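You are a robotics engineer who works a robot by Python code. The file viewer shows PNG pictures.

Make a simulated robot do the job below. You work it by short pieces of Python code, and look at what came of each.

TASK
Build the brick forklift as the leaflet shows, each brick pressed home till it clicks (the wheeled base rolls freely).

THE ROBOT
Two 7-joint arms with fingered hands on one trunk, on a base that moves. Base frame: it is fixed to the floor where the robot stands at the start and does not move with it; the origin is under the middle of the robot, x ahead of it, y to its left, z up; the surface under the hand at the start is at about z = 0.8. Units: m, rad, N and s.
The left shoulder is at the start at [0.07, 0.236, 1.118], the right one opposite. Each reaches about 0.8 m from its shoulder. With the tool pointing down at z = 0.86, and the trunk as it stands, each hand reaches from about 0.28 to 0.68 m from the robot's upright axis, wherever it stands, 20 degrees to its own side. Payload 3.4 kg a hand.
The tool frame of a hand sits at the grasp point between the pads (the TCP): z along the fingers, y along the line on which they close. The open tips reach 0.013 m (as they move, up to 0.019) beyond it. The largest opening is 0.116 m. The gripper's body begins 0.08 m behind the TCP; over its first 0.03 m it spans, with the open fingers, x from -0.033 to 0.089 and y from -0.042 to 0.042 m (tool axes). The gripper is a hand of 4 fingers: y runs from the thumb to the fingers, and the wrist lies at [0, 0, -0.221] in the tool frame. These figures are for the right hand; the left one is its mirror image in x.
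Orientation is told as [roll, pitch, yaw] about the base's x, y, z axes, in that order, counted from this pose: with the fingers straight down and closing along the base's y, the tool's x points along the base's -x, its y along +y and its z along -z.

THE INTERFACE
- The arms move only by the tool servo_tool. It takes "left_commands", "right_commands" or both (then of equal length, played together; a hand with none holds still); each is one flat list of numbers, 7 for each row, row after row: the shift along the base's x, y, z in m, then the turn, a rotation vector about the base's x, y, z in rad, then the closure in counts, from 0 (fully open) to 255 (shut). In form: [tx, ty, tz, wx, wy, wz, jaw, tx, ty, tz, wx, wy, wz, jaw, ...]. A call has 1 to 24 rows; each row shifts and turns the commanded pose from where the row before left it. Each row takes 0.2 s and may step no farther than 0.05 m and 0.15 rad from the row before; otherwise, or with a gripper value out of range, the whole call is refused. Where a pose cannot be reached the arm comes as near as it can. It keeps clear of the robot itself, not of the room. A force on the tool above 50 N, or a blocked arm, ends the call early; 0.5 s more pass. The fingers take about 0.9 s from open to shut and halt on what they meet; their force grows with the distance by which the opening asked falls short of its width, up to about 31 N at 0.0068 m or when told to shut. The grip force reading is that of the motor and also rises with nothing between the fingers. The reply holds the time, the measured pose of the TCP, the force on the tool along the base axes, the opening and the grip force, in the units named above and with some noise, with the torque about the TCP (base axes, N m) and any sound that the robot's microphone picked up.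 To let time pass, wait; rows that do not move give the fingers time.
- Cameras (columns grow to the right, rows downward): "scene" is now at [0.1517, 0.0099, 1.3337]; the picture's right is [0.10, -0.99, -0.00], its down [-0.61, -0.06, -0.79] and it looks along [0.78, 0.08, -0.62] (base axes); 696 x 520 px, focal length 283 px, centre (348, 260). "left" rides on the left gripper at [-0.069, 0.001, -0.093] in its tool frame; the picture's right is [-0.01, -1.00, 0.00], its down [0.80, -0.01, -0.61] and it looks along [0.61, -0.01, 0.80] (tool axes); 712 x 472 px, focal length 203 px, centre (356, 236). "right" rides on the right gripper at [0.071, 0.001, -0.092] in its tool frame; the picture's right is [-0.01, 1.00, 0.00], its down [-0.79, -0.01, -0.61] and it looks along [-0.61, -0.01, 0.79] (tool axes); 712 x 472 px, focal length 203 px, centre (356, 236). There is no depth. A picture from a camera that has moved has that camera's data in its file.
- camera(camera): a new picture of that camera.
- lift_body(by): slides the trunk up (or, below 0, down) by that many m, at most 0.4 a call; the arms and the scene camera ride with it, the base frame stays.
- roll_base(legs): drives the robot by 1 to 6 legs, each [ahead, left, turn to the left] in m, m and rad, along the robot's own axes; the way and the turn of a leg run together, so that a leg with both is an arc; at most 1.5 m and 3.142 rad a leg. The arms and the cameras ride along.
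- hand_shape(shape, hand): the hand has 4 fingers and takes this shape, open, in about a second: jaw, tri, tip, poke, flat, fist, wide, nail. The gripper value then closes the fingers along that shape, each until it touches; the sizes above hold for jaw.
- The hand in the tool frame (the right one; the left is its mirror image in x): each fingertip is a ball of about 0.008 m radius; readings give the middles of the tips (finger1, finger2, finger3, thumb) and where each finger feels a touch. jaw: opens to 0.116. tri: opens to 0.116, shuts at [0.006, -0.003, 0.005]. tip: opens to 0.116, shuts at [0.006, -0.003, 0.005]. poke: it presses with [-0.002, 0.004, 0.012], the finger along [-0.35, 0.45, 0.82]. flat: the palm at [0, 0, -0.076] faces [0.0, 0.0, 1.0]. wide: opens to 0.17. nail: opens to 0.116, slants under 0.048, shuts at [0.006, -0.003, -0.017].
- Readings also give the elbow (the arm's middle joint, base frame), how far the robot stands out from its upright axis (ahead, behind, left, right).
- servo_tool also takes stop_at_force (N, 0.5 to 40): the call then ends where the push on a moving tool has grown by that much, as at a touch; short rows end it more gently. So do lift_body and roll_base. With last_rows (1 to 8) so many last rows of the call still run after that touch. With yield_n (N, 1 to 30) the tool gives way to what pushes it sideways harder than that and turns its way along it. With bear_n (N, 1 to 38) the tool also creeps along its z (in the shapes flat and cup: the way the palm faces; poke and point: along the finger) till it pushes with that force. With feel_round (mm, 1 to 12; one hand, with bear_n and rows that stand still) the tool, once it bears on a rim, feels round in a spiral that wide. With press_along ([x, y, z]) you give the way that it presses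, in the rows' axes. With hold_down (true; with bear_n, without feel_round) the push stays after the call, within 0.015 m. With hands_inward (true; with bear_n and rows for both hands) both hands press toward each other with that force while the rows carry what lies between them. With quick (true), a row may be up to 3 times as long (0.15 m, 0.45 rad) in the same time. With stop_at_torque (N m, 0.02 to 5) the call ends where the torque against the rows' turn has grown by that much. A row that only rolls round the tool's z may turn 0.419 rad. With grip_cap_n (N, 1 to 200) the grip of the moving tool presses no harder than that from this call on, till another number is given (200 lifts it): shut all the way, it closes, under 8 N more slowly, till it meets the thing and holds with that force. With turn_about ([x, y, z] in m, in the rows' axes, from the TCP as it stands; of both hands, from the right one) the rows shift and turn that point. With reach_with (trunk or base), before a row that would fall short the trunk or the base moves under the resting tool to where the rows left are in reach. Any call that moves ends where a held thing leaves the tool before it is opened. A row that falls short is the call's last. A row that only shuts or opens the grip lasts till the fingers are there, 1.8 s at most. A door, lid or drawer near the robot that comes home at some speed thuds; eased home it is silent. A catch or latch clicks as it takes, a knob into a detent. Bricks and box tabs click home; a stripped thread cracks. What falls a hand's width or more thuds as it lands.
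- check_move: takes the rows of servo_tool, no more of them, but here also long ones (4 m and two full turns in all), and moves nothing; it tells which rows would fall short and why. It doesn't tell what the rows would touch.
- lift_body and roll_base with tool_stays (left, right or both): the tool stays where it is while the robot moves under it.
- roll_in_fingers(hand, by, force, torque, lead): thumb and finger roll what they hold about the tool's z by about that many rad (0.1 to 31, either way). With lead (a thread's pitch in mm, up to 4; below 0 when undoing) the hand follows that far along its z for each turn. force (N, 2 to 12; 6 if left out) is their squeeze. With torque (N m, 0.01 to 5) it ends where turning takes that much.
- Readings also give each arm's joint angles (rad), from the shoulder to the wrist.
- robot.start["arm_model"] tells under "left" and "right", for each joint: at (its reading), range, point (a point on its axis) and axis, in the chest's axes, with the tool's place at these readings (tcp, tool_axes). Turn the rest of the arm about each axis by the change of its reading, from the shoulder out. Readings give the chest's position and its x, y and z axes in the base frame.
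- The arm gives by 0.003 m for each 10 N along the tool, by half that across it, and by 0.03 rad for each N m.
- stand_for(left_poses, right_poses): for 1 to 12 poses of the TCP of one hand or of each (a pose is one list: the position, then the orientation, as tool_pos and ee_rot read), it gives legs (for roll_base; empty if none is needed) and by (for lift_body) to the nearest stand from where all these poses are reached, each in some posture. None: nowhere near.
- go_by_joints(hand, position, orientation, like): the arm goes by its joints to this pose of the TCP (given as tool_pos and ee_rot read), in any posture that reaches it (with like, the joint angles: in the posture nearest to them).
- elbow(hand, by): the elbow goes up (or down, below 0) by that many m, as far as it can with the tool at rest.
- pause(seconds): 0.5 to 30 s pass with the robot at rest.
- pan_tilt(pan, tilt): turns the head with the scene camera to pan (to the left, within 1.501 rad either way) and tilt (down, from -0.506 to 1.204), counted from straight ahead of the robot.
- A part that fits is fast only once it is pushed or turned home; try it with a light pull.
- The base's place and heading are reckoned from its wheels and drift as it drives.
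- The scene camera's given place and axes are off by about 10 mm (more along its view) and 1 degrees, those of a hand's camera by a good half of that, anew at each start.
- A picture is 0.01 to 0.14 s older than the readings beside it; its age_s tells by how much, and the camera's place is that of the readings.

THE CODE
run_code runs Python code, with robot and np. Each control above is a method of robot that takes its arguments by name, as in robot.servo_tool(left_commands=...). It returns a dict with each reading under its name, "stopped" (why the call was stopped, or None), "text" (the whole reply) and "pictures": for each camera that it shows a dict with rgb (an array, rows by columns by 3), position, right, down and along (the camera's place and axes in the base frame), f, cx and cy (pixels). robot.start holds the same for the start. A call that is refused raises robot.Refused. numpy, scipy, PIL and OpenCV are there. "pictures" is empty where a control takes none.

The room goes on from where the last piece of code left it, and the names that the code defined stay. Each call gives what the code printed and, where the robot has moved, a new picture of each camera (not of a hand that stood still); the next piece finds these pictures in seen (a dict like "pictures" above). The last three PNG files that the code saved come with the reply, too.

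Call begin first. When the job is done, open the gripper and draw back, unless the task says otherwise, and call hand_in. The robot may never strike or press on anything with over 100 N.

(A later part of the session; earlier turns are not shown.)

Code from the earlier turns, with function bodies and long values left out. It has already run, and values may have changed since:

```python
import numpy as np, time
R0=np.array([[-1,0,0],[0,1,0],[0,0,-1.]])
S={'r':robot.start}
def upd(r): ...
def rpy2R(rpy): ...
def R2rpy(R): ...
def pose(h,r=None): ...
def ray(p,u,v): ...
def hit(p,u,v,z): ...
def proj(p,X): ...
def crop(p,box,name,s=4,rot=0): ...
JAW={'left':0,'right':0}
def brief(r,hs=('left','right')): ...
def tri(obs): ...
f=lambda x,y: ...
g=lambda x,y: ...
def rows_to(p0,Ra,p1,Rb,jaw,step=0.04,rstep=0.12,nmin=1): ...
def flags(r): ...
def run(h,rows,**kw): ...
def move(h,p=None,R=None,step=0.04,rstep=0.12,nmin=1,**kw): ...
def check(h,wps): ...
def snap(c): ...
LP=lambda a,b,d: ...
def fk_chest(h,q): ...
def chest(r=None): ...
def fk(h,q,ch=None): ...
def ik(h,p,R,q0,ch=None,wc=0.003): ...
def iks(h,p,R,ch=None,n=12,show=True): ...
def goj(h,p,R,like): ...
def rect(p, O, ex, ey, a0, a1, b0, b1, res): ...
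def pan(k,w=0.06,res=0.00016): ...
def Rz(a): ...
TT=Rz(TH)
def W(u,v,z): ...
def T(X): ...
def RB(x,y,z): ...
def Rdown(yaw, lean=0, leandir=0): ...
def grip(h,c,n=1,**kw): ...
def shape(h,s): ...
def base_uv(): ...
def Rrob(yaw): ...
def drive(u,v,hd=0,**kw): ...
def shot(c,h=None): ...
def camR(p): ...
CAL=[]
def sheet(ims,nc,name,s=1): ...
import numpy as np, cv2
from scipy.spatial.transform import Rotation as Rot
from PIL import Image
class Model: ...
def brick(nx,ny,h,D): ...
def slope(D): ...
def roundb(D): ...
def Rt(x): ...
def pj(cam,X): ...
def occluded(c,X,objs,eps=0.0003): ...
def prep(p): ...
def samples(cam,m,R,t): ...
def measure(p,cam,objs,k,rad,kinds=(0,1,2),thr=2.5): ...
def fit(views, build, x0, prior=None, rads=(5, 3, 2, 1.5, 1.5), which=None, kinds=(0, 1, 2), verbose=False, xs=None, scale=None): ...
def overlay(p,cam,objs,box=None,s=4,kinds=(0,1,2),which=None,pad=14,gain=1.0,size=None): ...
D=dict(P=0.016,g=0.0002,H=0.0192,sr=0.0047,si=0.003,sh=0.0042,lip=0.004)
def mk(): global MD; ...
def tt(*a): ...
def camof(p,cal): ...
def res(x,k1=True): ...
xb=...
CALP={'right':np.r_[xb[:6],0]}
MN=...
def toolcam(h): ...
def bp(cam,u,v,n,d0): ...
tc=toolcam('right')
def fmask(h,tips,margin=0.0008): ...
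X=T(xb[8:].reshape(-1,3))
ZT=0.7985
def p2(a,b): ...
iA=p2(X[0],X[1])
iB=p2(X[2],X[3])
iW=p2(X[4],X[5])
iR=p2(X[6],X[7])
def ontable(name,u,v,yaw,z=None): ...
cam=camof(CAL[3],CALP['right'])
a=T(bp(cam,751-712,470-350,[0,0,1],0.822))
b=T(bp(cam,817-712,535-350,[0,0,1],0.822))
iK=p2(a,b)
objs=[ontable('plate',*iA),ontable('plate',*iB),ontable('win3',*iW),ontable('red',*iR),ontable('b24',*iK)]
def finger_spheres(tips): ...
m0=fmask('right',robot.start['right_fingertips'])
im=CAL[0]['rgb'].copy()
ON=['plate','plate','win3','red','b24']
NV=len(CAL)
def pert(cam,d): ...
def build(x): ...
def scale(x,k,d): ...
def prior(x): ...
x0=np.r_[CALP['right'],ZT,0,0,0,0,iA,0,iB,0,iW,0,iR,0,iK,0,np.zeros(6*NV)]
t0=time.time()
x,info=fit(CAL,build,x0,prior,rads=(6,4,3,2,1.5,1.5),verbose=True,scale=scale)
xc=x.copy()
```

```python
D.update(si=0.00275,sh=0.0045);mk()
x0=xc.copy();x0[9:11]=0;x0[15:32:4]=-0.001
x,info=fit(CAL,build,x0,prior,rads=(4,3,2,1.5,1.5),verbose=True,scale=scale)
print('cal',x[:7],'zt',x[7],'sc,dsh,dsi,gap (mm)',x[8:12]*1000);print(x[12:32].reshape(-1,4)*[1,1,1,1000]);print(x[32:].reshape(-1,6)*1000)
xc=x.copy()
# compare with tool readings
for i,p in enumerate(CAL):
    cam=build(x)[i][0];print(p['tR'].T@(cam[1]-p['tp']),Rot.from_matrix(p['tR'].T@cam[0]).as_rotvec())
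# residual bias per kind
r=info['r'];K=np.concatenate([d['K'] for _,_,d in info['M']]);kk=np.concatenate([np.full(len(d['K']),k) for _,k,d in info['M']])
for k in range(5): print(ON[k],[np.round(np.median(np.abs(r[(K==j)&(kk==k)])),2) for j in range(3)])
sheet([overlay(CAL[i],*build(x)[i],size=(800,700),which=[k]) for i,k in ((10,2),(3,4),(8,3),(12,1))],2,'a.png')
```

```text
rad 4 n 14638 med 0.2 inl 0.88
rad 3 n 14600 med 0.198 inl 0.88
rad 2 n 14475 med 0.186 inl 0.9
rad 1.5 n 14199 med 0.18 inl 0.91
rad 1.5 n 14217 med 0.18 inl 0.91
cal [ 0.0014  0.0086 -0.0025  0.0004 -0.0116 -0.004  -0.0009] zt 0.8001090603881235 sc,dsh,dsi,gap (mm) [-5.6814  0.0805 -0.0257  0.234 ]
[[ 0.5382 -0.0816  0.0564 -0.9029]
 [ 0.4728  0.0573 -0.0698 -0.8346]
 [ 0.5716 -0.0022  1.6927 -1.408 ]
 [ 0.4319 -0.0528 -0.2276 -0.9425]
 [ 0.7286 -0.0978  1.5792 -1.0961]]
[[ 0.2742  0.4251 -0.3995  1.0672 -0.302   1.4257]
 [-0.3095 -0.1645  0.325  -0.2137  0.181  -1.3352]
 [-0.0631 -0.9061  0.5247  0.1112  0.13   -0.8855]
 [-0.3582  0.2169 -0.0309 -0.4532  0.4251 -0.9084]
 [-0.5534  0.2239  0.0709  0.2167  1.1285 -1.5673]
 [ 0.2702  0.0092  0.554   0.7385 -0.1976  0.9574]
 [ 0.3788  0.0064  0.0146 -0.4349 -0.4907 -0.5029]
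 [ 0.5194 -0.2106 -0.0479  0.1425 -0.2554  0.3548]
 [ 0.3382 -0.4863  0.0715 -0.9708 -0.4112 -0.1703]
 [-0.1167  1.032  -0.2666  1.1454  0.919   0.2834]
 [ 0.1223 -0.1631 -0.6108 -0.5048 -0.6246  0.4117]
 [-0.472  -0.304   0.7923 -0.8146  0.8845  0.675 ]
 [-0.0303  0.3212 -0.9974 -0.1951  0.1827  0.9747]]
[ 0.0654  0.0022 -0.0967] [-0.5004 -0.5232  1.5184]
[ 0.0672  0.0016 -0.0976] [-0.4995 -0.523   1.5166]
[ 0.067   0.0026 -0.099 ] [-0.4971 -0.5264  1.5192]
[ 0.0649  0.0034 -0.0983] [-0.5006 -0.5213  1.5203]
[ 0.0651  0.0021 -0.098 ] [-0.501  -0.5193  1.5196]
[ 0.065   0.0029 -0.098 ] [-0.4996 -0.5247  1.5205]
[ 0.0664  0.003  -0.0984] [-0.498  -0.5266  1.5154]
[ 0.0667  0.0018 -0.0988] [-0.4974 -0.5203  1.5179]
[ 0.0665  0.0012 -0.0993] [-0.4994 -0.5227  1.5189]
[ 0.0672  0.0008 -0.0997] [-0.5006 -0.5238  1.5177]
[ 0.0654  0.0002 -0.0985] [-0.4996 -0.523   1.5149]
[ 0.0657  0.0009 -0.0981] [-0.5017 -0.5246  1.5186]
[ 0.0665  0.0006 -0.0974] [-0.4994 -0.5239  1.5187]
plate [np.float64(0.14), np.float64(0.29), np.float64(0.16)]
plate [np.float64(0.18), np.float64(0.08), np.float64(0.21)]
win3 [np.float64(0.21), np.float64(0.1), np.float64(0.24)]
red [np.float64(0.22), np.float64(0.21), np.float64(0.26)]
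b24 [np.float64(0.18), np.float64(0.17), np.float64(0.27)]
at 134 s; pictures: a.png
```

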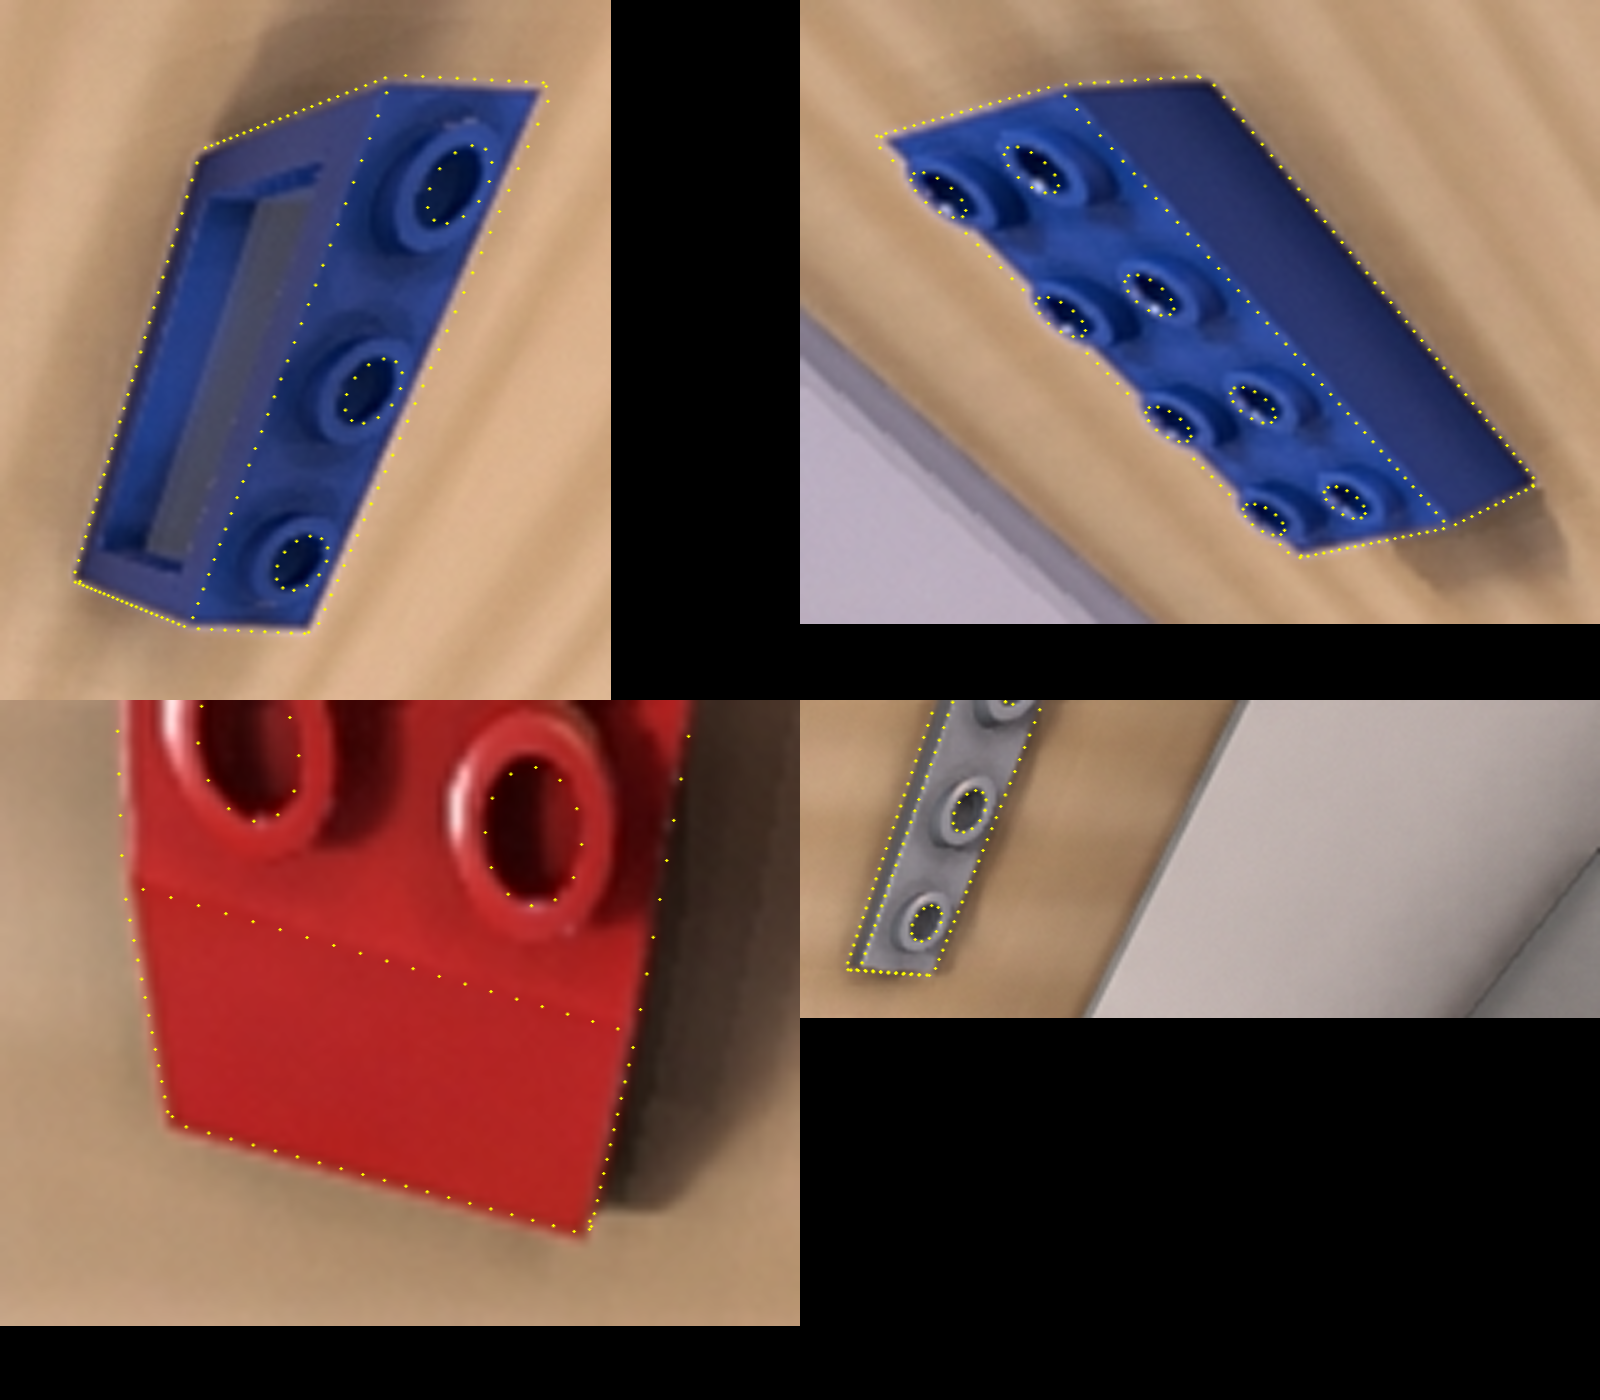

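```python
src=open('vis.py').read()
src=src.replace("im=p['rgb'].astype(np.float32);im=cv2.GaussianBlur(im,(0,0),0.55)","im=255*(p['rgb'].astype(np.float32)/255)**GAM;im=cv2.GaussianBlur(im,(0,0),0.55)")
src=src.replace("G=prof[...,4:]-prof[...,:-4];s=s[2:-2]","G=prof[...,4:]-prof[...,:-4];s=s[2:-2];lev=np.maximum(prof[0].mean(1),1.0)/255;G=G/(GAM*lev**(1-1/GAM))[None,:,None]")
exec(src)
for GAM in (1.6,2.2):
    for p in CAL:p.pop('lab',None)
    x,info=fit(CAL,build,xc,prior,rads=(2,1.5,1.5),verbose=True,scale=scale)
    print('cal',x[:7],'zt',x[7],'sc,dsh,dsi,gap (mm)',x[8:12]*1000);print(x[15:32:4]*1000);print((x[32:].reshape(-1,6)*1000).std(0))
```

```text
rad 2 n 14491 med 0.168 inl 0.9
rad 1.5 n 14264 med 0.163 inl 0.91
rad 1.5 n 14260 med 0.163 inl 0.91
cal [ 0.0014  0.0087 -0.0026  0.0008 -0.0118 -0.0032 -0.0006] zt 0.8000632490278196 sc,dsh,dsi,gap (mm) [-5.1162  0.0222  0.0381  0.2252]
[-0.8292 -0.7438 -1.1053 -0.7612 -0.8185]
[0.3229 0.4544 0.4911 0.6295 0.6737 0.8778]
rad 2 n 14450 med 0.168 inl 0.89
rad 1.5 n 14205 med 0.161 inl 0.9
rad 1.5 n 14206 med 0.162 inl 0.9
cal [ 0.0014  0.0087 -0.0025  0.0012 -0.0119 -0.0028 -0.0005] zt 0.7999612549127896 sc,dsh,dsi,gap (mm) [-4.5989 -0.021   0.0888  0.2176]
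[-0.7087 -0.6544 -0.8237 -0.5602 -0.6169]
[0.3226 0.4579 0.4981 0.642  0.7528 0.8945]
at 134 s; pictures: none, as the robot has not moved
```

```python
xc=x.copy();CALP['right']=xc[:7].copy()
src=src.replace("m=Model();P=D['P'];m.box(nx*P-D['g'],ny*P-D['g'],0,h)","m=Model();P=D['P'];m.box(nx*P-D['g'],ny*P-D['g'],D['z0'],h)").replace("m.prism([(-a,0),(a,0),(a,D['lip'])","m.prism([(-a,D['z0']),(a,D['z0']),(a,D['lip'])")
open('vis.py','w').write(src);exec(src)
D.update(P=0.01593,g=0.0004,H=0.0192,si=0.00283,sh=0.0045,z0=0.00062);mk();ZT=0.79934
POS={'plateA':xc[12:15].copy(),'plateB':xc[16:19].copy(),'win3a':xc[20:23].copy(),'red':xc[24:27].copy(),'b24a':xc[28:31].copy()}
cams=[c for c,_ in build(xc)]
def tri2(obs):
    A=np.zeros((3,3));b=np.zeros(3)
    for cam,(u,v) in obs:
        d=cam[0]@np.array([(u-cam[3])/cam[2],(v-cam[4])/cam[2],1]);d/=np.linalg.norm(d);M=np.eye(3)-np.outer(d,d);A+=M;b+=M@cam[1]
    X=np.linalg.solve(A,b);return T(X),[np.round(pj(c,X)-uv,1) for c,uv in obs]
print(tri2([(cams[5],(805/6,100+598/6)),(cams[11],(1294-712,40)),(cams[9],(1334-712,530-350))]))
print(tri2([(cams[5],(237/6,100+347/6)),(cams[11],(1340-712,96)),(cams[9],(1340-712,587-350))]))
for uv in [(778/6,100+958/6),(858/6,100+565/6)]: print(T(bp(cams[5],*uv,[0,0,1],0.835)))
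for uv in [(213/6,100+432/6),(88/6,100+358/6),(172/6,100+598/6)]: print('win',T(bp(cams[5],*uv,[0,0,1],0.8)))
print('mouse',[T(bp(cams[5],*uv,[0,0,1],0.805)) for uv in [(250/6,100+965/6),(780/6,100+1150/6)]],'pad',[T(bp(cams[5],*uv,[0,0,1],0.802)) for uv in [(65/6,100+705/6),(1010/6,100+1040/6)]])
print('leaflet back corner',tri2([(cams[12],(519,170)),(cams[3],(1038-712,632-350)),(cams[9],(1318-712,452-350))]))
print('table corners',tri2([(cams[4],(12,52)),(cams[2],(157,623-350))]),tri2([(cams[5],(1273-712,117)),(cams[11],(899-712,140)),(cams[9],(855-712,472-350))]))
```

```text
(array([0.6473, 0.0869, 0.8319]), [array([ 4.5, -1.8]), array([0.3, 0.2]), array([6.1, 1.2])])
(array([0.7121, 0.0859, 0.8351]), [array([-4.5, -2.6]), array([-5.6, -0. ]), array([ 5.9, -0.3])])
[0.6499 0.1782 0.835 ]
[0.6423 0.0771 0.835 ]
win [0.753 0.146 0.8  ]
win [0.7667 0.1411 0.8   ]
win [0.7652 0.1914 0.8   ]
mouse [array([0.7652, 0.2965, 0.805 ]), array([0.669 , 0.3078, 0.805 ])] pad [array([0.7843, 0.2306, 0.802 ]), array([0.628 , 0.2341, 0.802 ])]
leaflet back corner (array([0.5968, 0.1015, 0.8013]), [array([-0.7, -0.9]), array([-0.6,  0.4]), array([ 0.7, -0.7])])
table corners (array([ 0.7885, -0.1727,  0.814 ]), [array([2.6, 3.3]), array([-2. , -0.9])]) (array([ 0.3781, -0.1733,  0.7985]), [array([-0.3,  0.1]), array([0.3, 0.2]), array([-0.8, -0.3])])
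at 134 s; pictures: none, as the robot has not moved
```

```python
def fin(p):
    h=p['cam']
    if h!='scene':
        p['tips']=S['r'][h+'_fingertips'];p['mask']=fmask(h,p['tips']) if h in CALP else None
    return p
def look(h='right',wait=0.5):
    upd(robot.pause(seconds=wait));p=fin(shot(h));return p
def cm(p): return camof(p,CALP[p['cam']])
check('left',[(RB(0.04,0.52,0.87),Rrob(np.pi+1.2))])
r=move('left',RB(0.04,0.52,0.87),Rrob(np.pi+1.2));print(r['left_joint angles'],r['left_elbow'])
move('right',W(0.54,-0.1,0.93),Rdown(0.8))
drive(0.17,0.17)
print(T(pose('right')[0]),S['r']['stands out'])
check('right',[(W(0.64,-0.03,0.93),Rdown(1.57)),(W(0.68,0.03,0.9),Rdown(1.57)),(W(0.683,0.128,0.9),Rdown(1.57)),(W(0.683,0.128,0.835),Rdown(1.57))])
for P in (W(0.683,0.128,0.835),W(0.768,0.167,0.835)):
    q,e,m=ik('right',P,Rdown(1.57),S['r']['right_joint angles']);print(q,e,m);print(T(fk('right',q)[2]))
```

```text
every row is in reach
left fingertips at the last pose, as now bent (base frame): [[0.325, 0.538, 0.866], [0.346, 0.57, 0.866], [0.236, 0.643, 0.866], [0.215, 0.612, 0.866]]
[0.51, 2.098, -1.998, 2.037, 1.52, -0.127, -0.531] [0.2386, 0.562, 1.3958]
drive [0.1679 0.1693 0.    ] None []
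[ 0.6067 -0.0421  0.9295] [0.51, 0.263, 0.572, 0.501]
every row is in reach
right fingertips at the last pose, as now bent (base frame): [[0.626, -0.019, 0.831], [0.635, 0.018, 0.831], [0.764, -0.009, 0.831], [0.756, -0.046, 0.83]]
[ 1.0527  0.1083 -1.5455  0.9069  1.1724 -1.238  -2.2826] 2.9590501205348908e-05 0.5097284612790278
[[ 0.2383 -0.0006  1.3012]
 [ 0.2382 -0.0675  1.3012]
 [ 0.3091 -0.0765  1.261 ]
 [ 0.4778 -0.069   1.1662]
 [ 0.5554 -0.0195  1.1239]
 [ 0.683   0.128   1.0564]
 [ 0.6829  0.128   1.0014]]
[ 1.1113 -0.2752 -1.4642  0.2038  1.2378 -1.1151 -2.6207] 0.040846467264246414 0.12627149170125884
[[ 0.2383 -0.0006  1.3012]
 [ 0.2382 -0.0675  1.3012]
 [ 0.3091 -0.0454  1.2664]
 [ 0.4689  0.0338  1.1911]
 [ 0.5578  0.0531  1.1464]
 [ 0.7243  0.1476  1.0695]
 [ 0.728   0.1493  1.0146]]
at 140 s; pictures: scene, right, left
```

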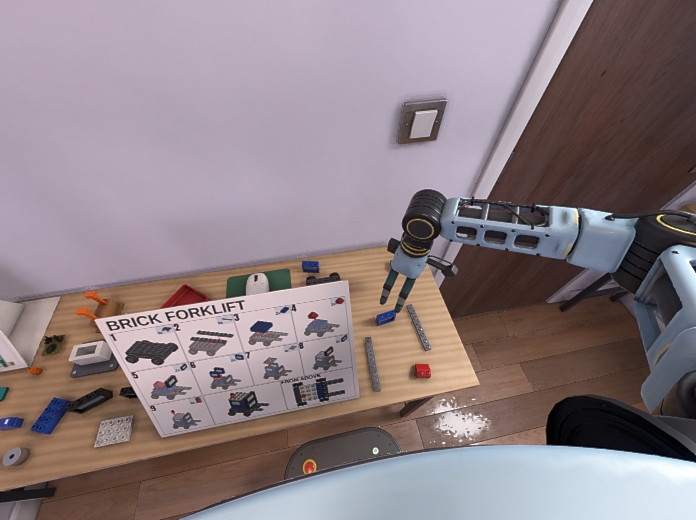

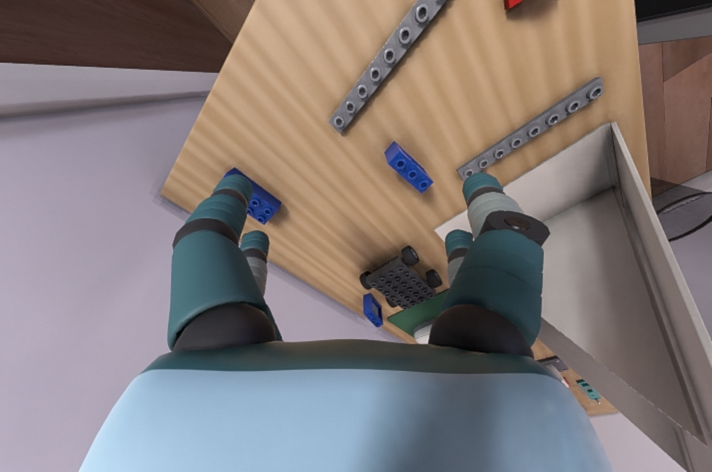

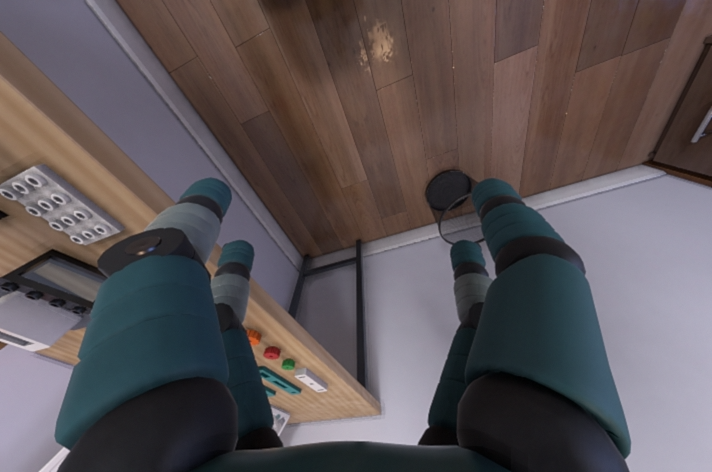

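```python
VB=[]
for (u,v,z,yaw,lean,ld) in [(0.65,0.0,0.875,0.9,0.3,0.9),(0.683,0.03,0.88,1.57,0.35,1.57),(0.683,0.1,0.9,1.57,0,0),(0.683,0.128,0.885,1.57,0,0)]:
    move('right',W(u,v,z),Rdown(yaw,lean,ld));VB.append(look())
def fitobj(views,name,x0,zfree=True,others=(),rads=(6,4,3,2,1.5),tilt=False,**kw):
    n=len(views);C=[cm(p) for p in views]
    def build(x):
        o=(MD[name],TT@Rot.from_rotvec([x[4],x[5],0]).as_matrix()@Rz(x[2]),W(x[0],x[1],x[3]))
        return [(pert(C[i],x[6+6*i:12+6*i]),[o]+list(others)) for i in range(n)]
    x0=np.r_[x0[:4],0,0,np.zeros(6*n)]
    def prior(x): return np.r_[(x[6:].reshape(-1,6)/[.0005,.0005,.0005,.001,.001,.001]).ravel()*2,(x[3]-x0[3])/(0.01 if zfree else 0.00005),x[4:6]/(0.1 if tilt else 0.0005)]
    x,info=fit(views,build,x0,prior,rads=rads,which=[0],**kw)
    print(name,'u,v,yaw,z',x[:4],'tilt',x[4:6],'n %d med %.2f inl %.2f'%(info['n'],info['med'],info['inl']))
    return x[:4],build(x)
xB,sc=fitobj(VB,'base',[0.683,0.128,1.57,0.823],rads=(10,7,5,3,2,1.5))
sheet([overlay(p,*s,size=(800,700),pad=40,gain=1.6) for p,s in zip(VB,sc)],2,'a.png')
```

```text
base u,v,yaw,z [0.6861 0.1306 1.5477 0.8211] tilt [ 0. -0.] n 1588 med 0.43 inl 0.61
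at 147 s; pictures: scene, right, a.png
```

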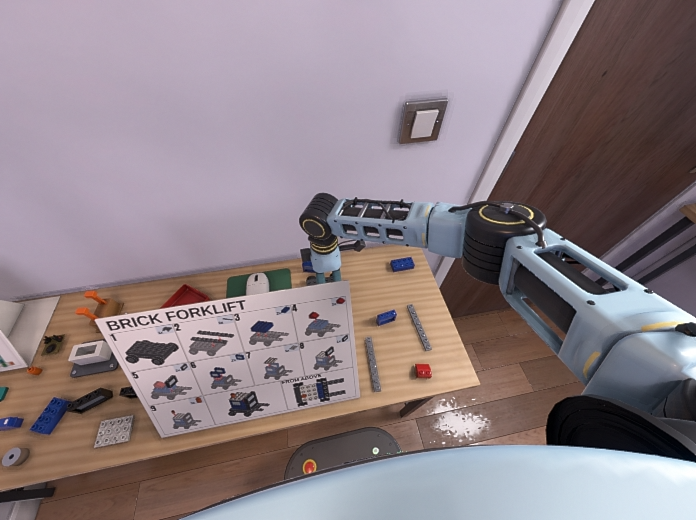

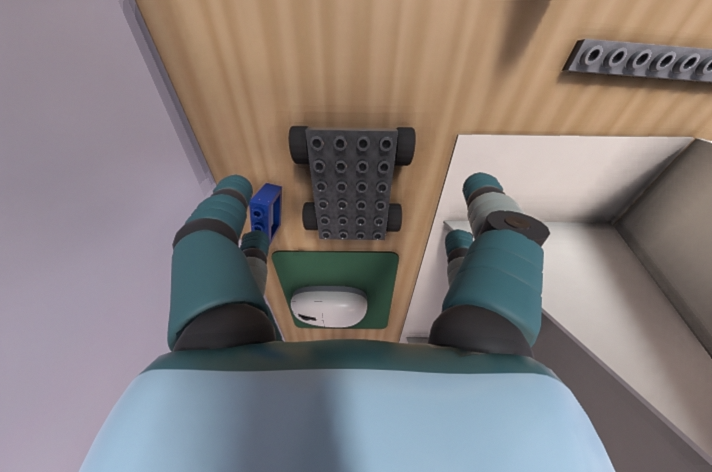

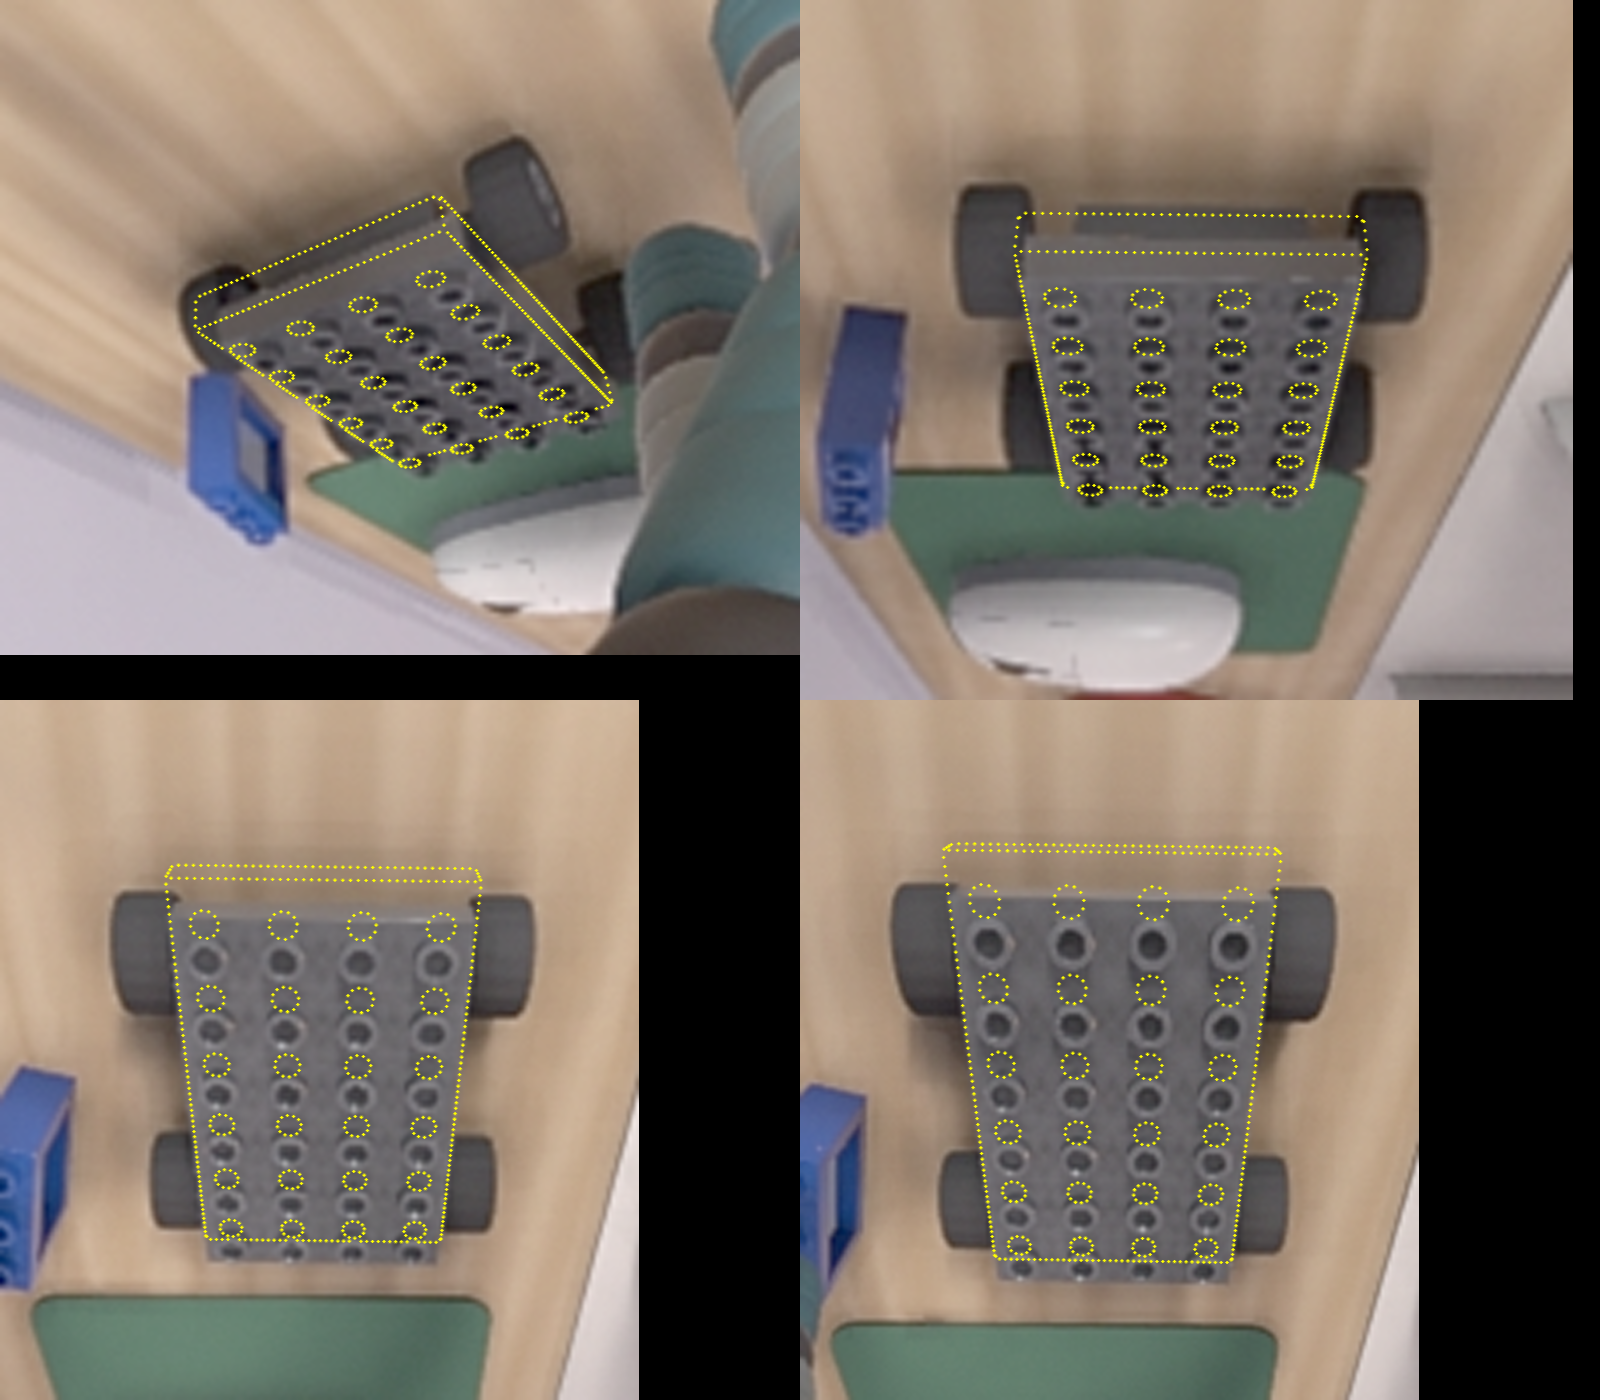

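```python
def gradim(p):
    if 'grad' not in p:
        im=cv2.GaussianBlur(np.sqrt(p['rgb'].astype(np.float32)/255)*255,(0,0),1.0)
        gx=cv2.Sobel(im,cv2.CV_32F,1,0,scale=1/8);gy=cv2.Sobel(im,cv2.CV_32F,0,1,scale=1/8)
        J=np.stack([(gx*gx).sum(2),(gx*gy).sum(2),(gy*gy).sum(2)],-1)
        if p.get('mask') is not None: J[p['mask']]=0
        p['grad']=J
    return p['grad']
def coarse(views,name,x0,rng=0.015,ryaw=0.1,others=(),st=0.001,kinds=(0,1,2)):
    m=MD[name];g=np.arange(-rng,rng+1e-6,st);DU,DV=np.meshgrid(g,g);sh=np.c_[DU.ravel(),DV.ravel(),np.zeros(DU.size)]@TT.T
    best=(-1,None)
    pre=[]
    for p in views:
        cam=cm(p);o=(m,TT@Rz(x0[2]),W(x0[0],x0[1],x0[3]));Xl,Tl,K=samples(cam,*o);X=Xl@o[1].T+o[2]
        ok=np.isin(K,kinds)&~occluded(cam[1],X,[o]+list(others));ii=np.where(ok)[0];ii=ii[::max(1,len(ii)//250)];pre.append((cam,Xl[ii],Tl[ii],gradim(p)))
    for dy in np.arange(-ryaw,ryaw+1e-6,0.02):
        R=TT@Rz(x0[2]+dy);s=0
        for cam,Xl,Tl,J in pre:
            X=Xl@R.T+W(x0[0],x0[1],x0[3]);tg=pj(cam,X+Tl@R.T*1e-4)-pj(cam,X);tg/=np.linalg.norm(tg,axis=1)[:,None]+1e-12
            uv=np.round(pj(cam,X[None]+sh[:,None])).astype(int);ins=(uv[...,0]>0)&(uv[...,0]<J.shape[1])&(uv[...,1]>0)&(uv[...,1]<J.shape[0])
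            j=J[np.clip(uv[...,1],0,J.shape[0]-1),np.clip(uv[...,0],0,J.shape[1]-1)];nx,ny=-tg[:,1],tg[:,0]
            e=j[...,0]*nx*nx+2*j[...,1]*nx*ny+j[...,2]*ny*ny;tot=j[...,0]+j[...,2]+1e-3
            s=s+(np.maximum(e,0)**0.25*(e/tot)*ins).sum(1)
        i=np.argmax(s)
        if s[i]>best[0]: best=(s[i],[x0[0]+DU.ravel()[i],x0[1]+DV.ravel()[i],x0[2]+dy,x0[3]])
    return np.array(best[1])
x1=coarse(VB,'base',xB);print(x1)
xB,sc=fitobj(VB,'base',x1,rads=(3,2,1.5,1.5))
x1=coarse(VB,'win3',[0.768,0.175,1.4,ZT],ryaw=0.3);print(x1)
xW,sc2=fitobj(VB,'win3',x1,rads=(3,2,1.5,1.5),zfree=False,others=sc[0][1])
sheet([overlay(p,*s,size=(800,700),pad=20,gain=1.6) for p,s in zip(VB,sc2)],2,'a.png')
c=sc2[3][0];Rb_,tb_=sc[0][1][0][1:]
for uv in [(290,145),(415,145),(303,217),(402,217),(297,126),(297,165)]: print(Rb_.T@(bp(c,*uv,[0,0,1],0.82)-tb_))
```

```text
[0.6861 0.1386 1.5477 0.8211]
base u,v,yaw,z [0.6863 0.1384 1.5467 0.8211] tilt [ 0. -0.] n 2061 med 0.22 inl 0.90
[0.768  0.165  1.28   0.7993]
win3 u,v,yaw,z [0.7682 0.1651 1.299  0.7993] tilt [-0.     -0.0001] n 713 med 0.30 inl 0.74
[-0.0347 -0.0471 -0.0011]
[-0.0359  0.0479 -0.0011]
[ 0.0299 -0.0466 -0.0011]
[ 0.0281  0.0476 -0.0011]
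[-0.0477 -0.0396 -0.0011]
[-0.0196 -0.0442 -0.0011]
at 147 s; pictures: a.png
```

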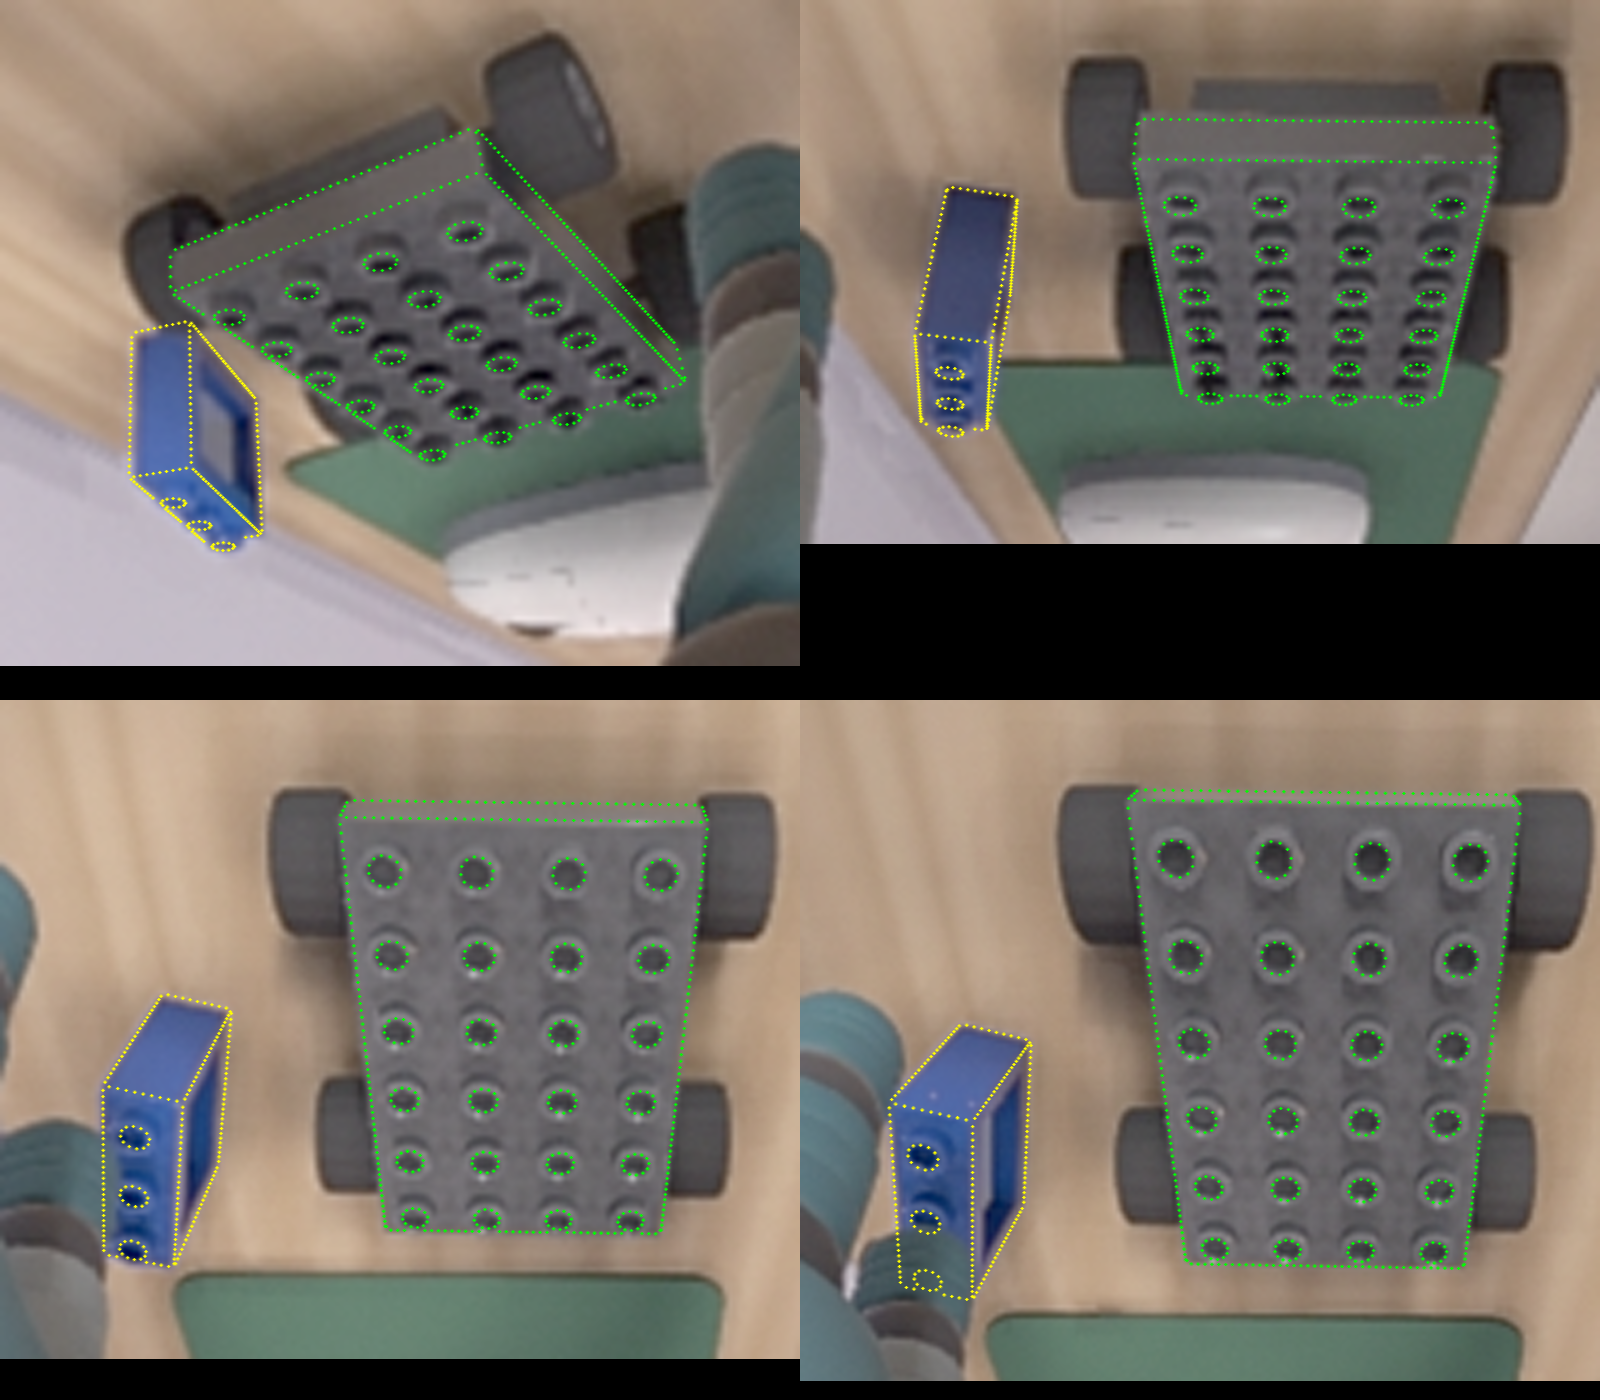

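```python
def toolof(cam,h='right'):
    tc=toolcam(h);R=cam[0]@tc[0].T;return cam[1]-R@tc[1],R
def yawof(R): 
    M=TT.T@R@R0.T;return np.arctan2(M[1,0],M[0,0])
def spin(h,dyaw,p=None,rstep=0.14):
    n=int(np.ceil(abs(dyaw)/rstep));dp=np.zeros(3) if p is None else p-pose(h)[0];n=max(n,int(np.ceil(np.linalg.norm(dp)/0.03)),1)
    return run(h,[list(dp/n)+[0,0,dyaw/n,JAW[h]]]*n)
def cnt(w): return float(np.clip(255*(1-w/0.116),0,255))
move('right',W(0.68,0.05,0.92));move('right',W(0.66,-0.03,0.92))
spin('right',xB[2]-1.5*np.pi-1.57);print(yawof(pose('right')[1]),S['r']['right_joint angles'],T(S['r']['right_elbow']))
Rg=Rdown(xB[2]+np.pi/2)
check('right',[(W(xB[0],0.05,0.9),Rg),(W(xB[0],xB[1],0.89),Rg),(W(xB[0],xB[1],0.831),Rg)])
```

```text
3.1159999999999997 [0.97, 0.717, -1.253, 1.567, 1.136, -1.478, 2.393] [ 0.4316 -0.2303  1.1839]
every row is in reach
right fingertips at the last pose, as now bent (base frame): [[0.703, -0.074, 0.827], [0.666, -0.065, 0.827], [0.696, 0.064, 0.827], [0.733, 0.055, 0.827]]
at 157 s; pictures: scene, right
```

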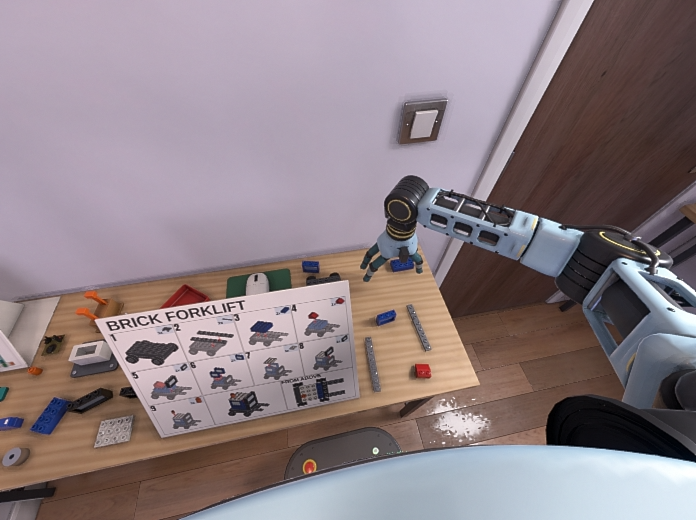

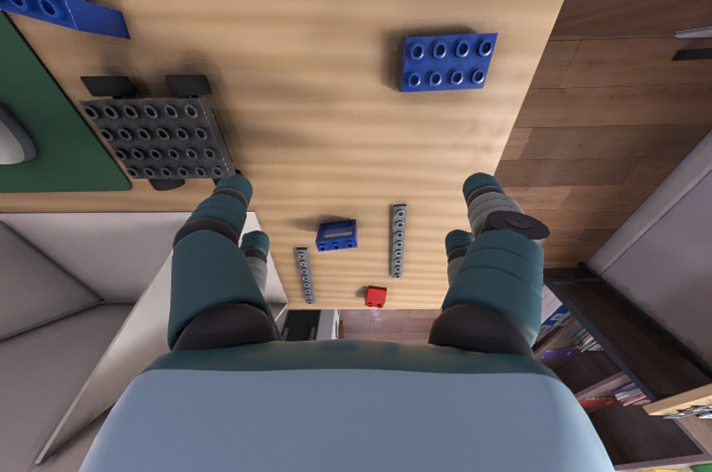

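```python
move('right',W(xB[0],0.05,0.9),Rg);move('right',W(xB[0],xB[1],0.875),Rg)
p=look();xB,sc=fitobj([p],'base',xB,zfree=False,rads=(4,3,2,1.5))
def rel(h,cam,P,R,**kw):
    p0,Ra=toolof(cam,h)
    st=kw.pop('step',0.02);rs=kw.pop('rstep',0.1);nmin=kw.pop('nmin',1)
    return run(h,rows_to(p0,Ra,P,R,JAW[h],st,rs,nmin),**kw)
print(T(toolof(sc[0][0])[0]),T(pose('right')[0]))
r=rel('right',sc[0][0],W(xB[0],xB[1],0.8315),Rdown(xB[2]+np.pi/2),step=0.008,stop_at_force=4);brief(r,['right'])
p=look();xB,sc=fitobj([p],'base',xB,zfree=False,rads=(4,3,2,1.5));print(T(toolof(sc[0][0])[0]),T(pose('right')[0]))
Image.fromarray(overlay(p,*sc[0],size=(1400,900),pad=60,gain=1.4)).save('a.png')
```

```text
base u,v,yaw,z [0.687  0.1381 1.5477 0.8211] tilt [0. 0.] n 552 med 0.14 inl 0.95
[0.6856 0.1354 0.8759] [0.6863 0.1366 0.8766]
t 161.9 stopped None
right [0.6995, -0.0044, 0.8312] [0.0, 0.002, 2.908] F [-0.4, 0.6, 0.5] M [-0.01, 0.02, 0.01] w 0.1156 gf 0.1
base u,v,yaw,z [0.6862 0.139  1.547  0.8211] tilt [0.     0.0001] n 528 med 0.23 inl 0.90
[0.6841 0.1396 0.8314] [0.6855 0.1396 0.8311]
at 162 s; pictures: scene, right, a.png
```

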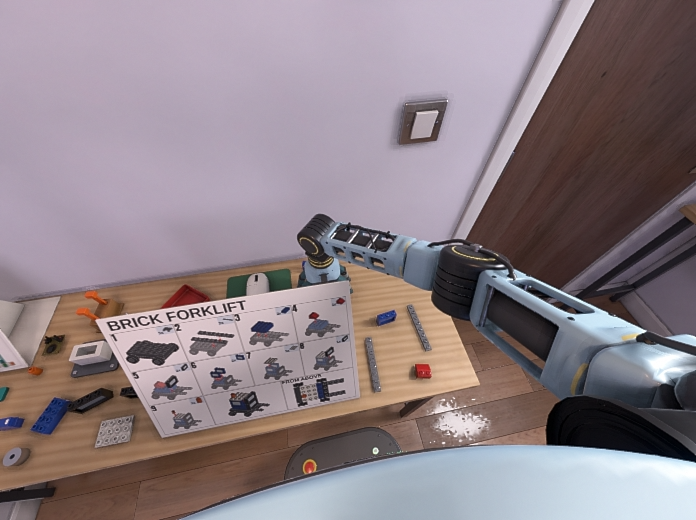

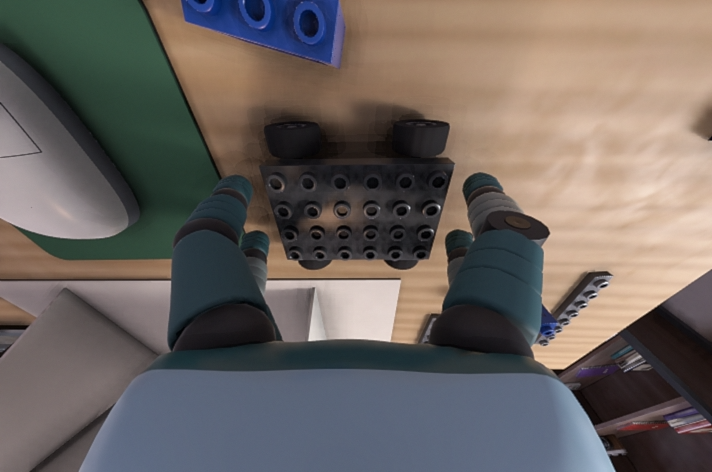

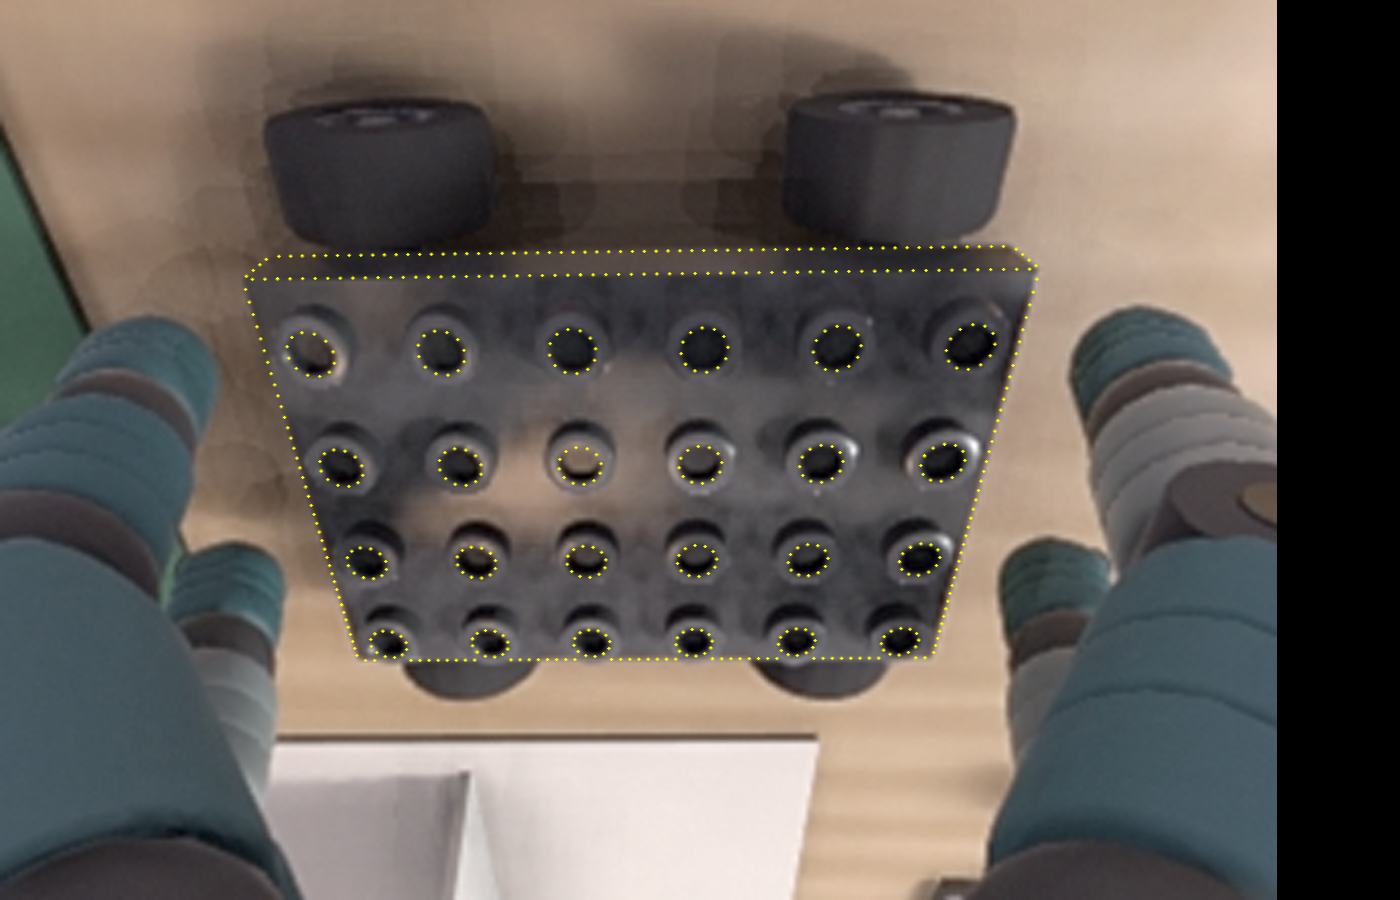

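```python
def close(h,w,cap,extra=0.012,step=0.003):
    # close gradually from the present command to w-extra
    c0=JAW[h];c1=cnt(max(w-extra,0));n=max(2,int(np.ceil((c1-c0)/255*0.116/step)))
    rows=[[0,0,0,0,0,0,c] for c in np.linspace(c0,c1,n+1)[1:]]+[[0,0,0,0,0,0,c1]]*3
    JAW[h]=c1;r=run(h,rows,grip_cap_n=cap);print('close w',r[h+'_gripper_width'],'gf',r[h+'_finger_force'],'F',r.get(h+'_mean force'),r[h+'_fingertips'],{k:v for k,v in r.items() if 'touch' in k or 'sound' in k});return r
r=close('right',0.095,12);print(r['text'])
r=run('right',[[0,0,0.004,0,0,0,JAW['right']]]*5);brief(r,['right'])
```

```text
close w 0.1024 gf 12.3 F [0.13, 0.13, 0.09] [[0.0188, 0.0513, 0.0071], [-0.0184, 0.0523, 0.0068], [-0.0193, -0.0549, 0.0071], [0.0195, -0.0552, 0.0058]] {'right_touch': [[0.0186, 0.047, 0.0035], [-0.0184, 0.0469, 0.0033], [-0.0192, -0.0493, 0.0025], [0.0197, -0.0496, 0.0026]]}
t: 166.0
left_tool_pos: [0.3462, 0.6313, 0.8743]
left_ee_rot: [0.003, -0.002, -2.15]
left_wrist_force: [0.4, -0.1, 0.9]
left_mean force: [0.12, -0.01, 0.13]
left_moment: [-0.01, 0.01, 0.01]
left_gripper_width: 0.116
left_finger_force: 0.1
left_shape: jaw
left_fingertips: [[-0.0195, 0.0658, 0.0044], [0.0187, 0.0655, 0.0048], [0.0182, -0.0662, 0.0052], [-0.0189, -0.0657, 0.0053]]
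left_joint angles: [0.508, 2.096, -1.998, 2.037, 1.511, -0.126, -0.524]
left_elbow: [0.3074, 0.6019, 1.3956]
right_tool_pos: [0.6997, -0.0044, 0.831]
right_ee_rot: [0.0, 0.003, 2.908]
right_wrist_force: [1.1, 0.0, -0.3]
right_mean force: [0.13, 0.13, 0.09]
right_moment: [0.01, 0.0, 0.06]
right_gripper_width: 0.1024
right_finger_force: 12.3
right_shape: jaw
right_fingertips: [[0.0188, 0.0513, 0.0071], [-0.0184, 0.0523, 0.0068], [-0.0193, -0.0549, 0.0071], [0.0195, -0.0552, 0.0058]]
right_touch: [[0.0186, 0.047, 0.0035], [-0.0184, 0.0469, 0.0033], [-0.0192, -0.0493, 0.0025], [0.0197, -0.0496, 0.0026]]
right_joint angles: [0.967, 0.061, -1.375, 0.864, 1.009, -1.292, 2.419]
right_elbow: [0.4488, -0.1502, 1.1498]
right joints allow a turn about the tool's z of: [0.698, -5.411]
trunk travel left (down, up): [-0.808, 0.132]
robot x, y, heading: [0.1991, 0.1312, -0.207]
stands out: [0.61, 0.263, 0.573, 0.294]
chest position: [0.2039, 0.1304, 1.301]
chest axes: [[0.9784, -0.2068, -0.0016], [0.2068, 0.9784, -0.0017], [0.0019, 0.0013, 1.0]]
head pan, tilt: [-0.202, 0.948]
t 167.6 stopped None
right [0.7004, -0.0049, 0.8514] [0.0, 0.003, 2.906] F [0.8, 0.4, -0.8] M [-0.01, 0.01, 0.0] w 0.1024 gf 12.6
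at 168 s; pictures: scene, right
```

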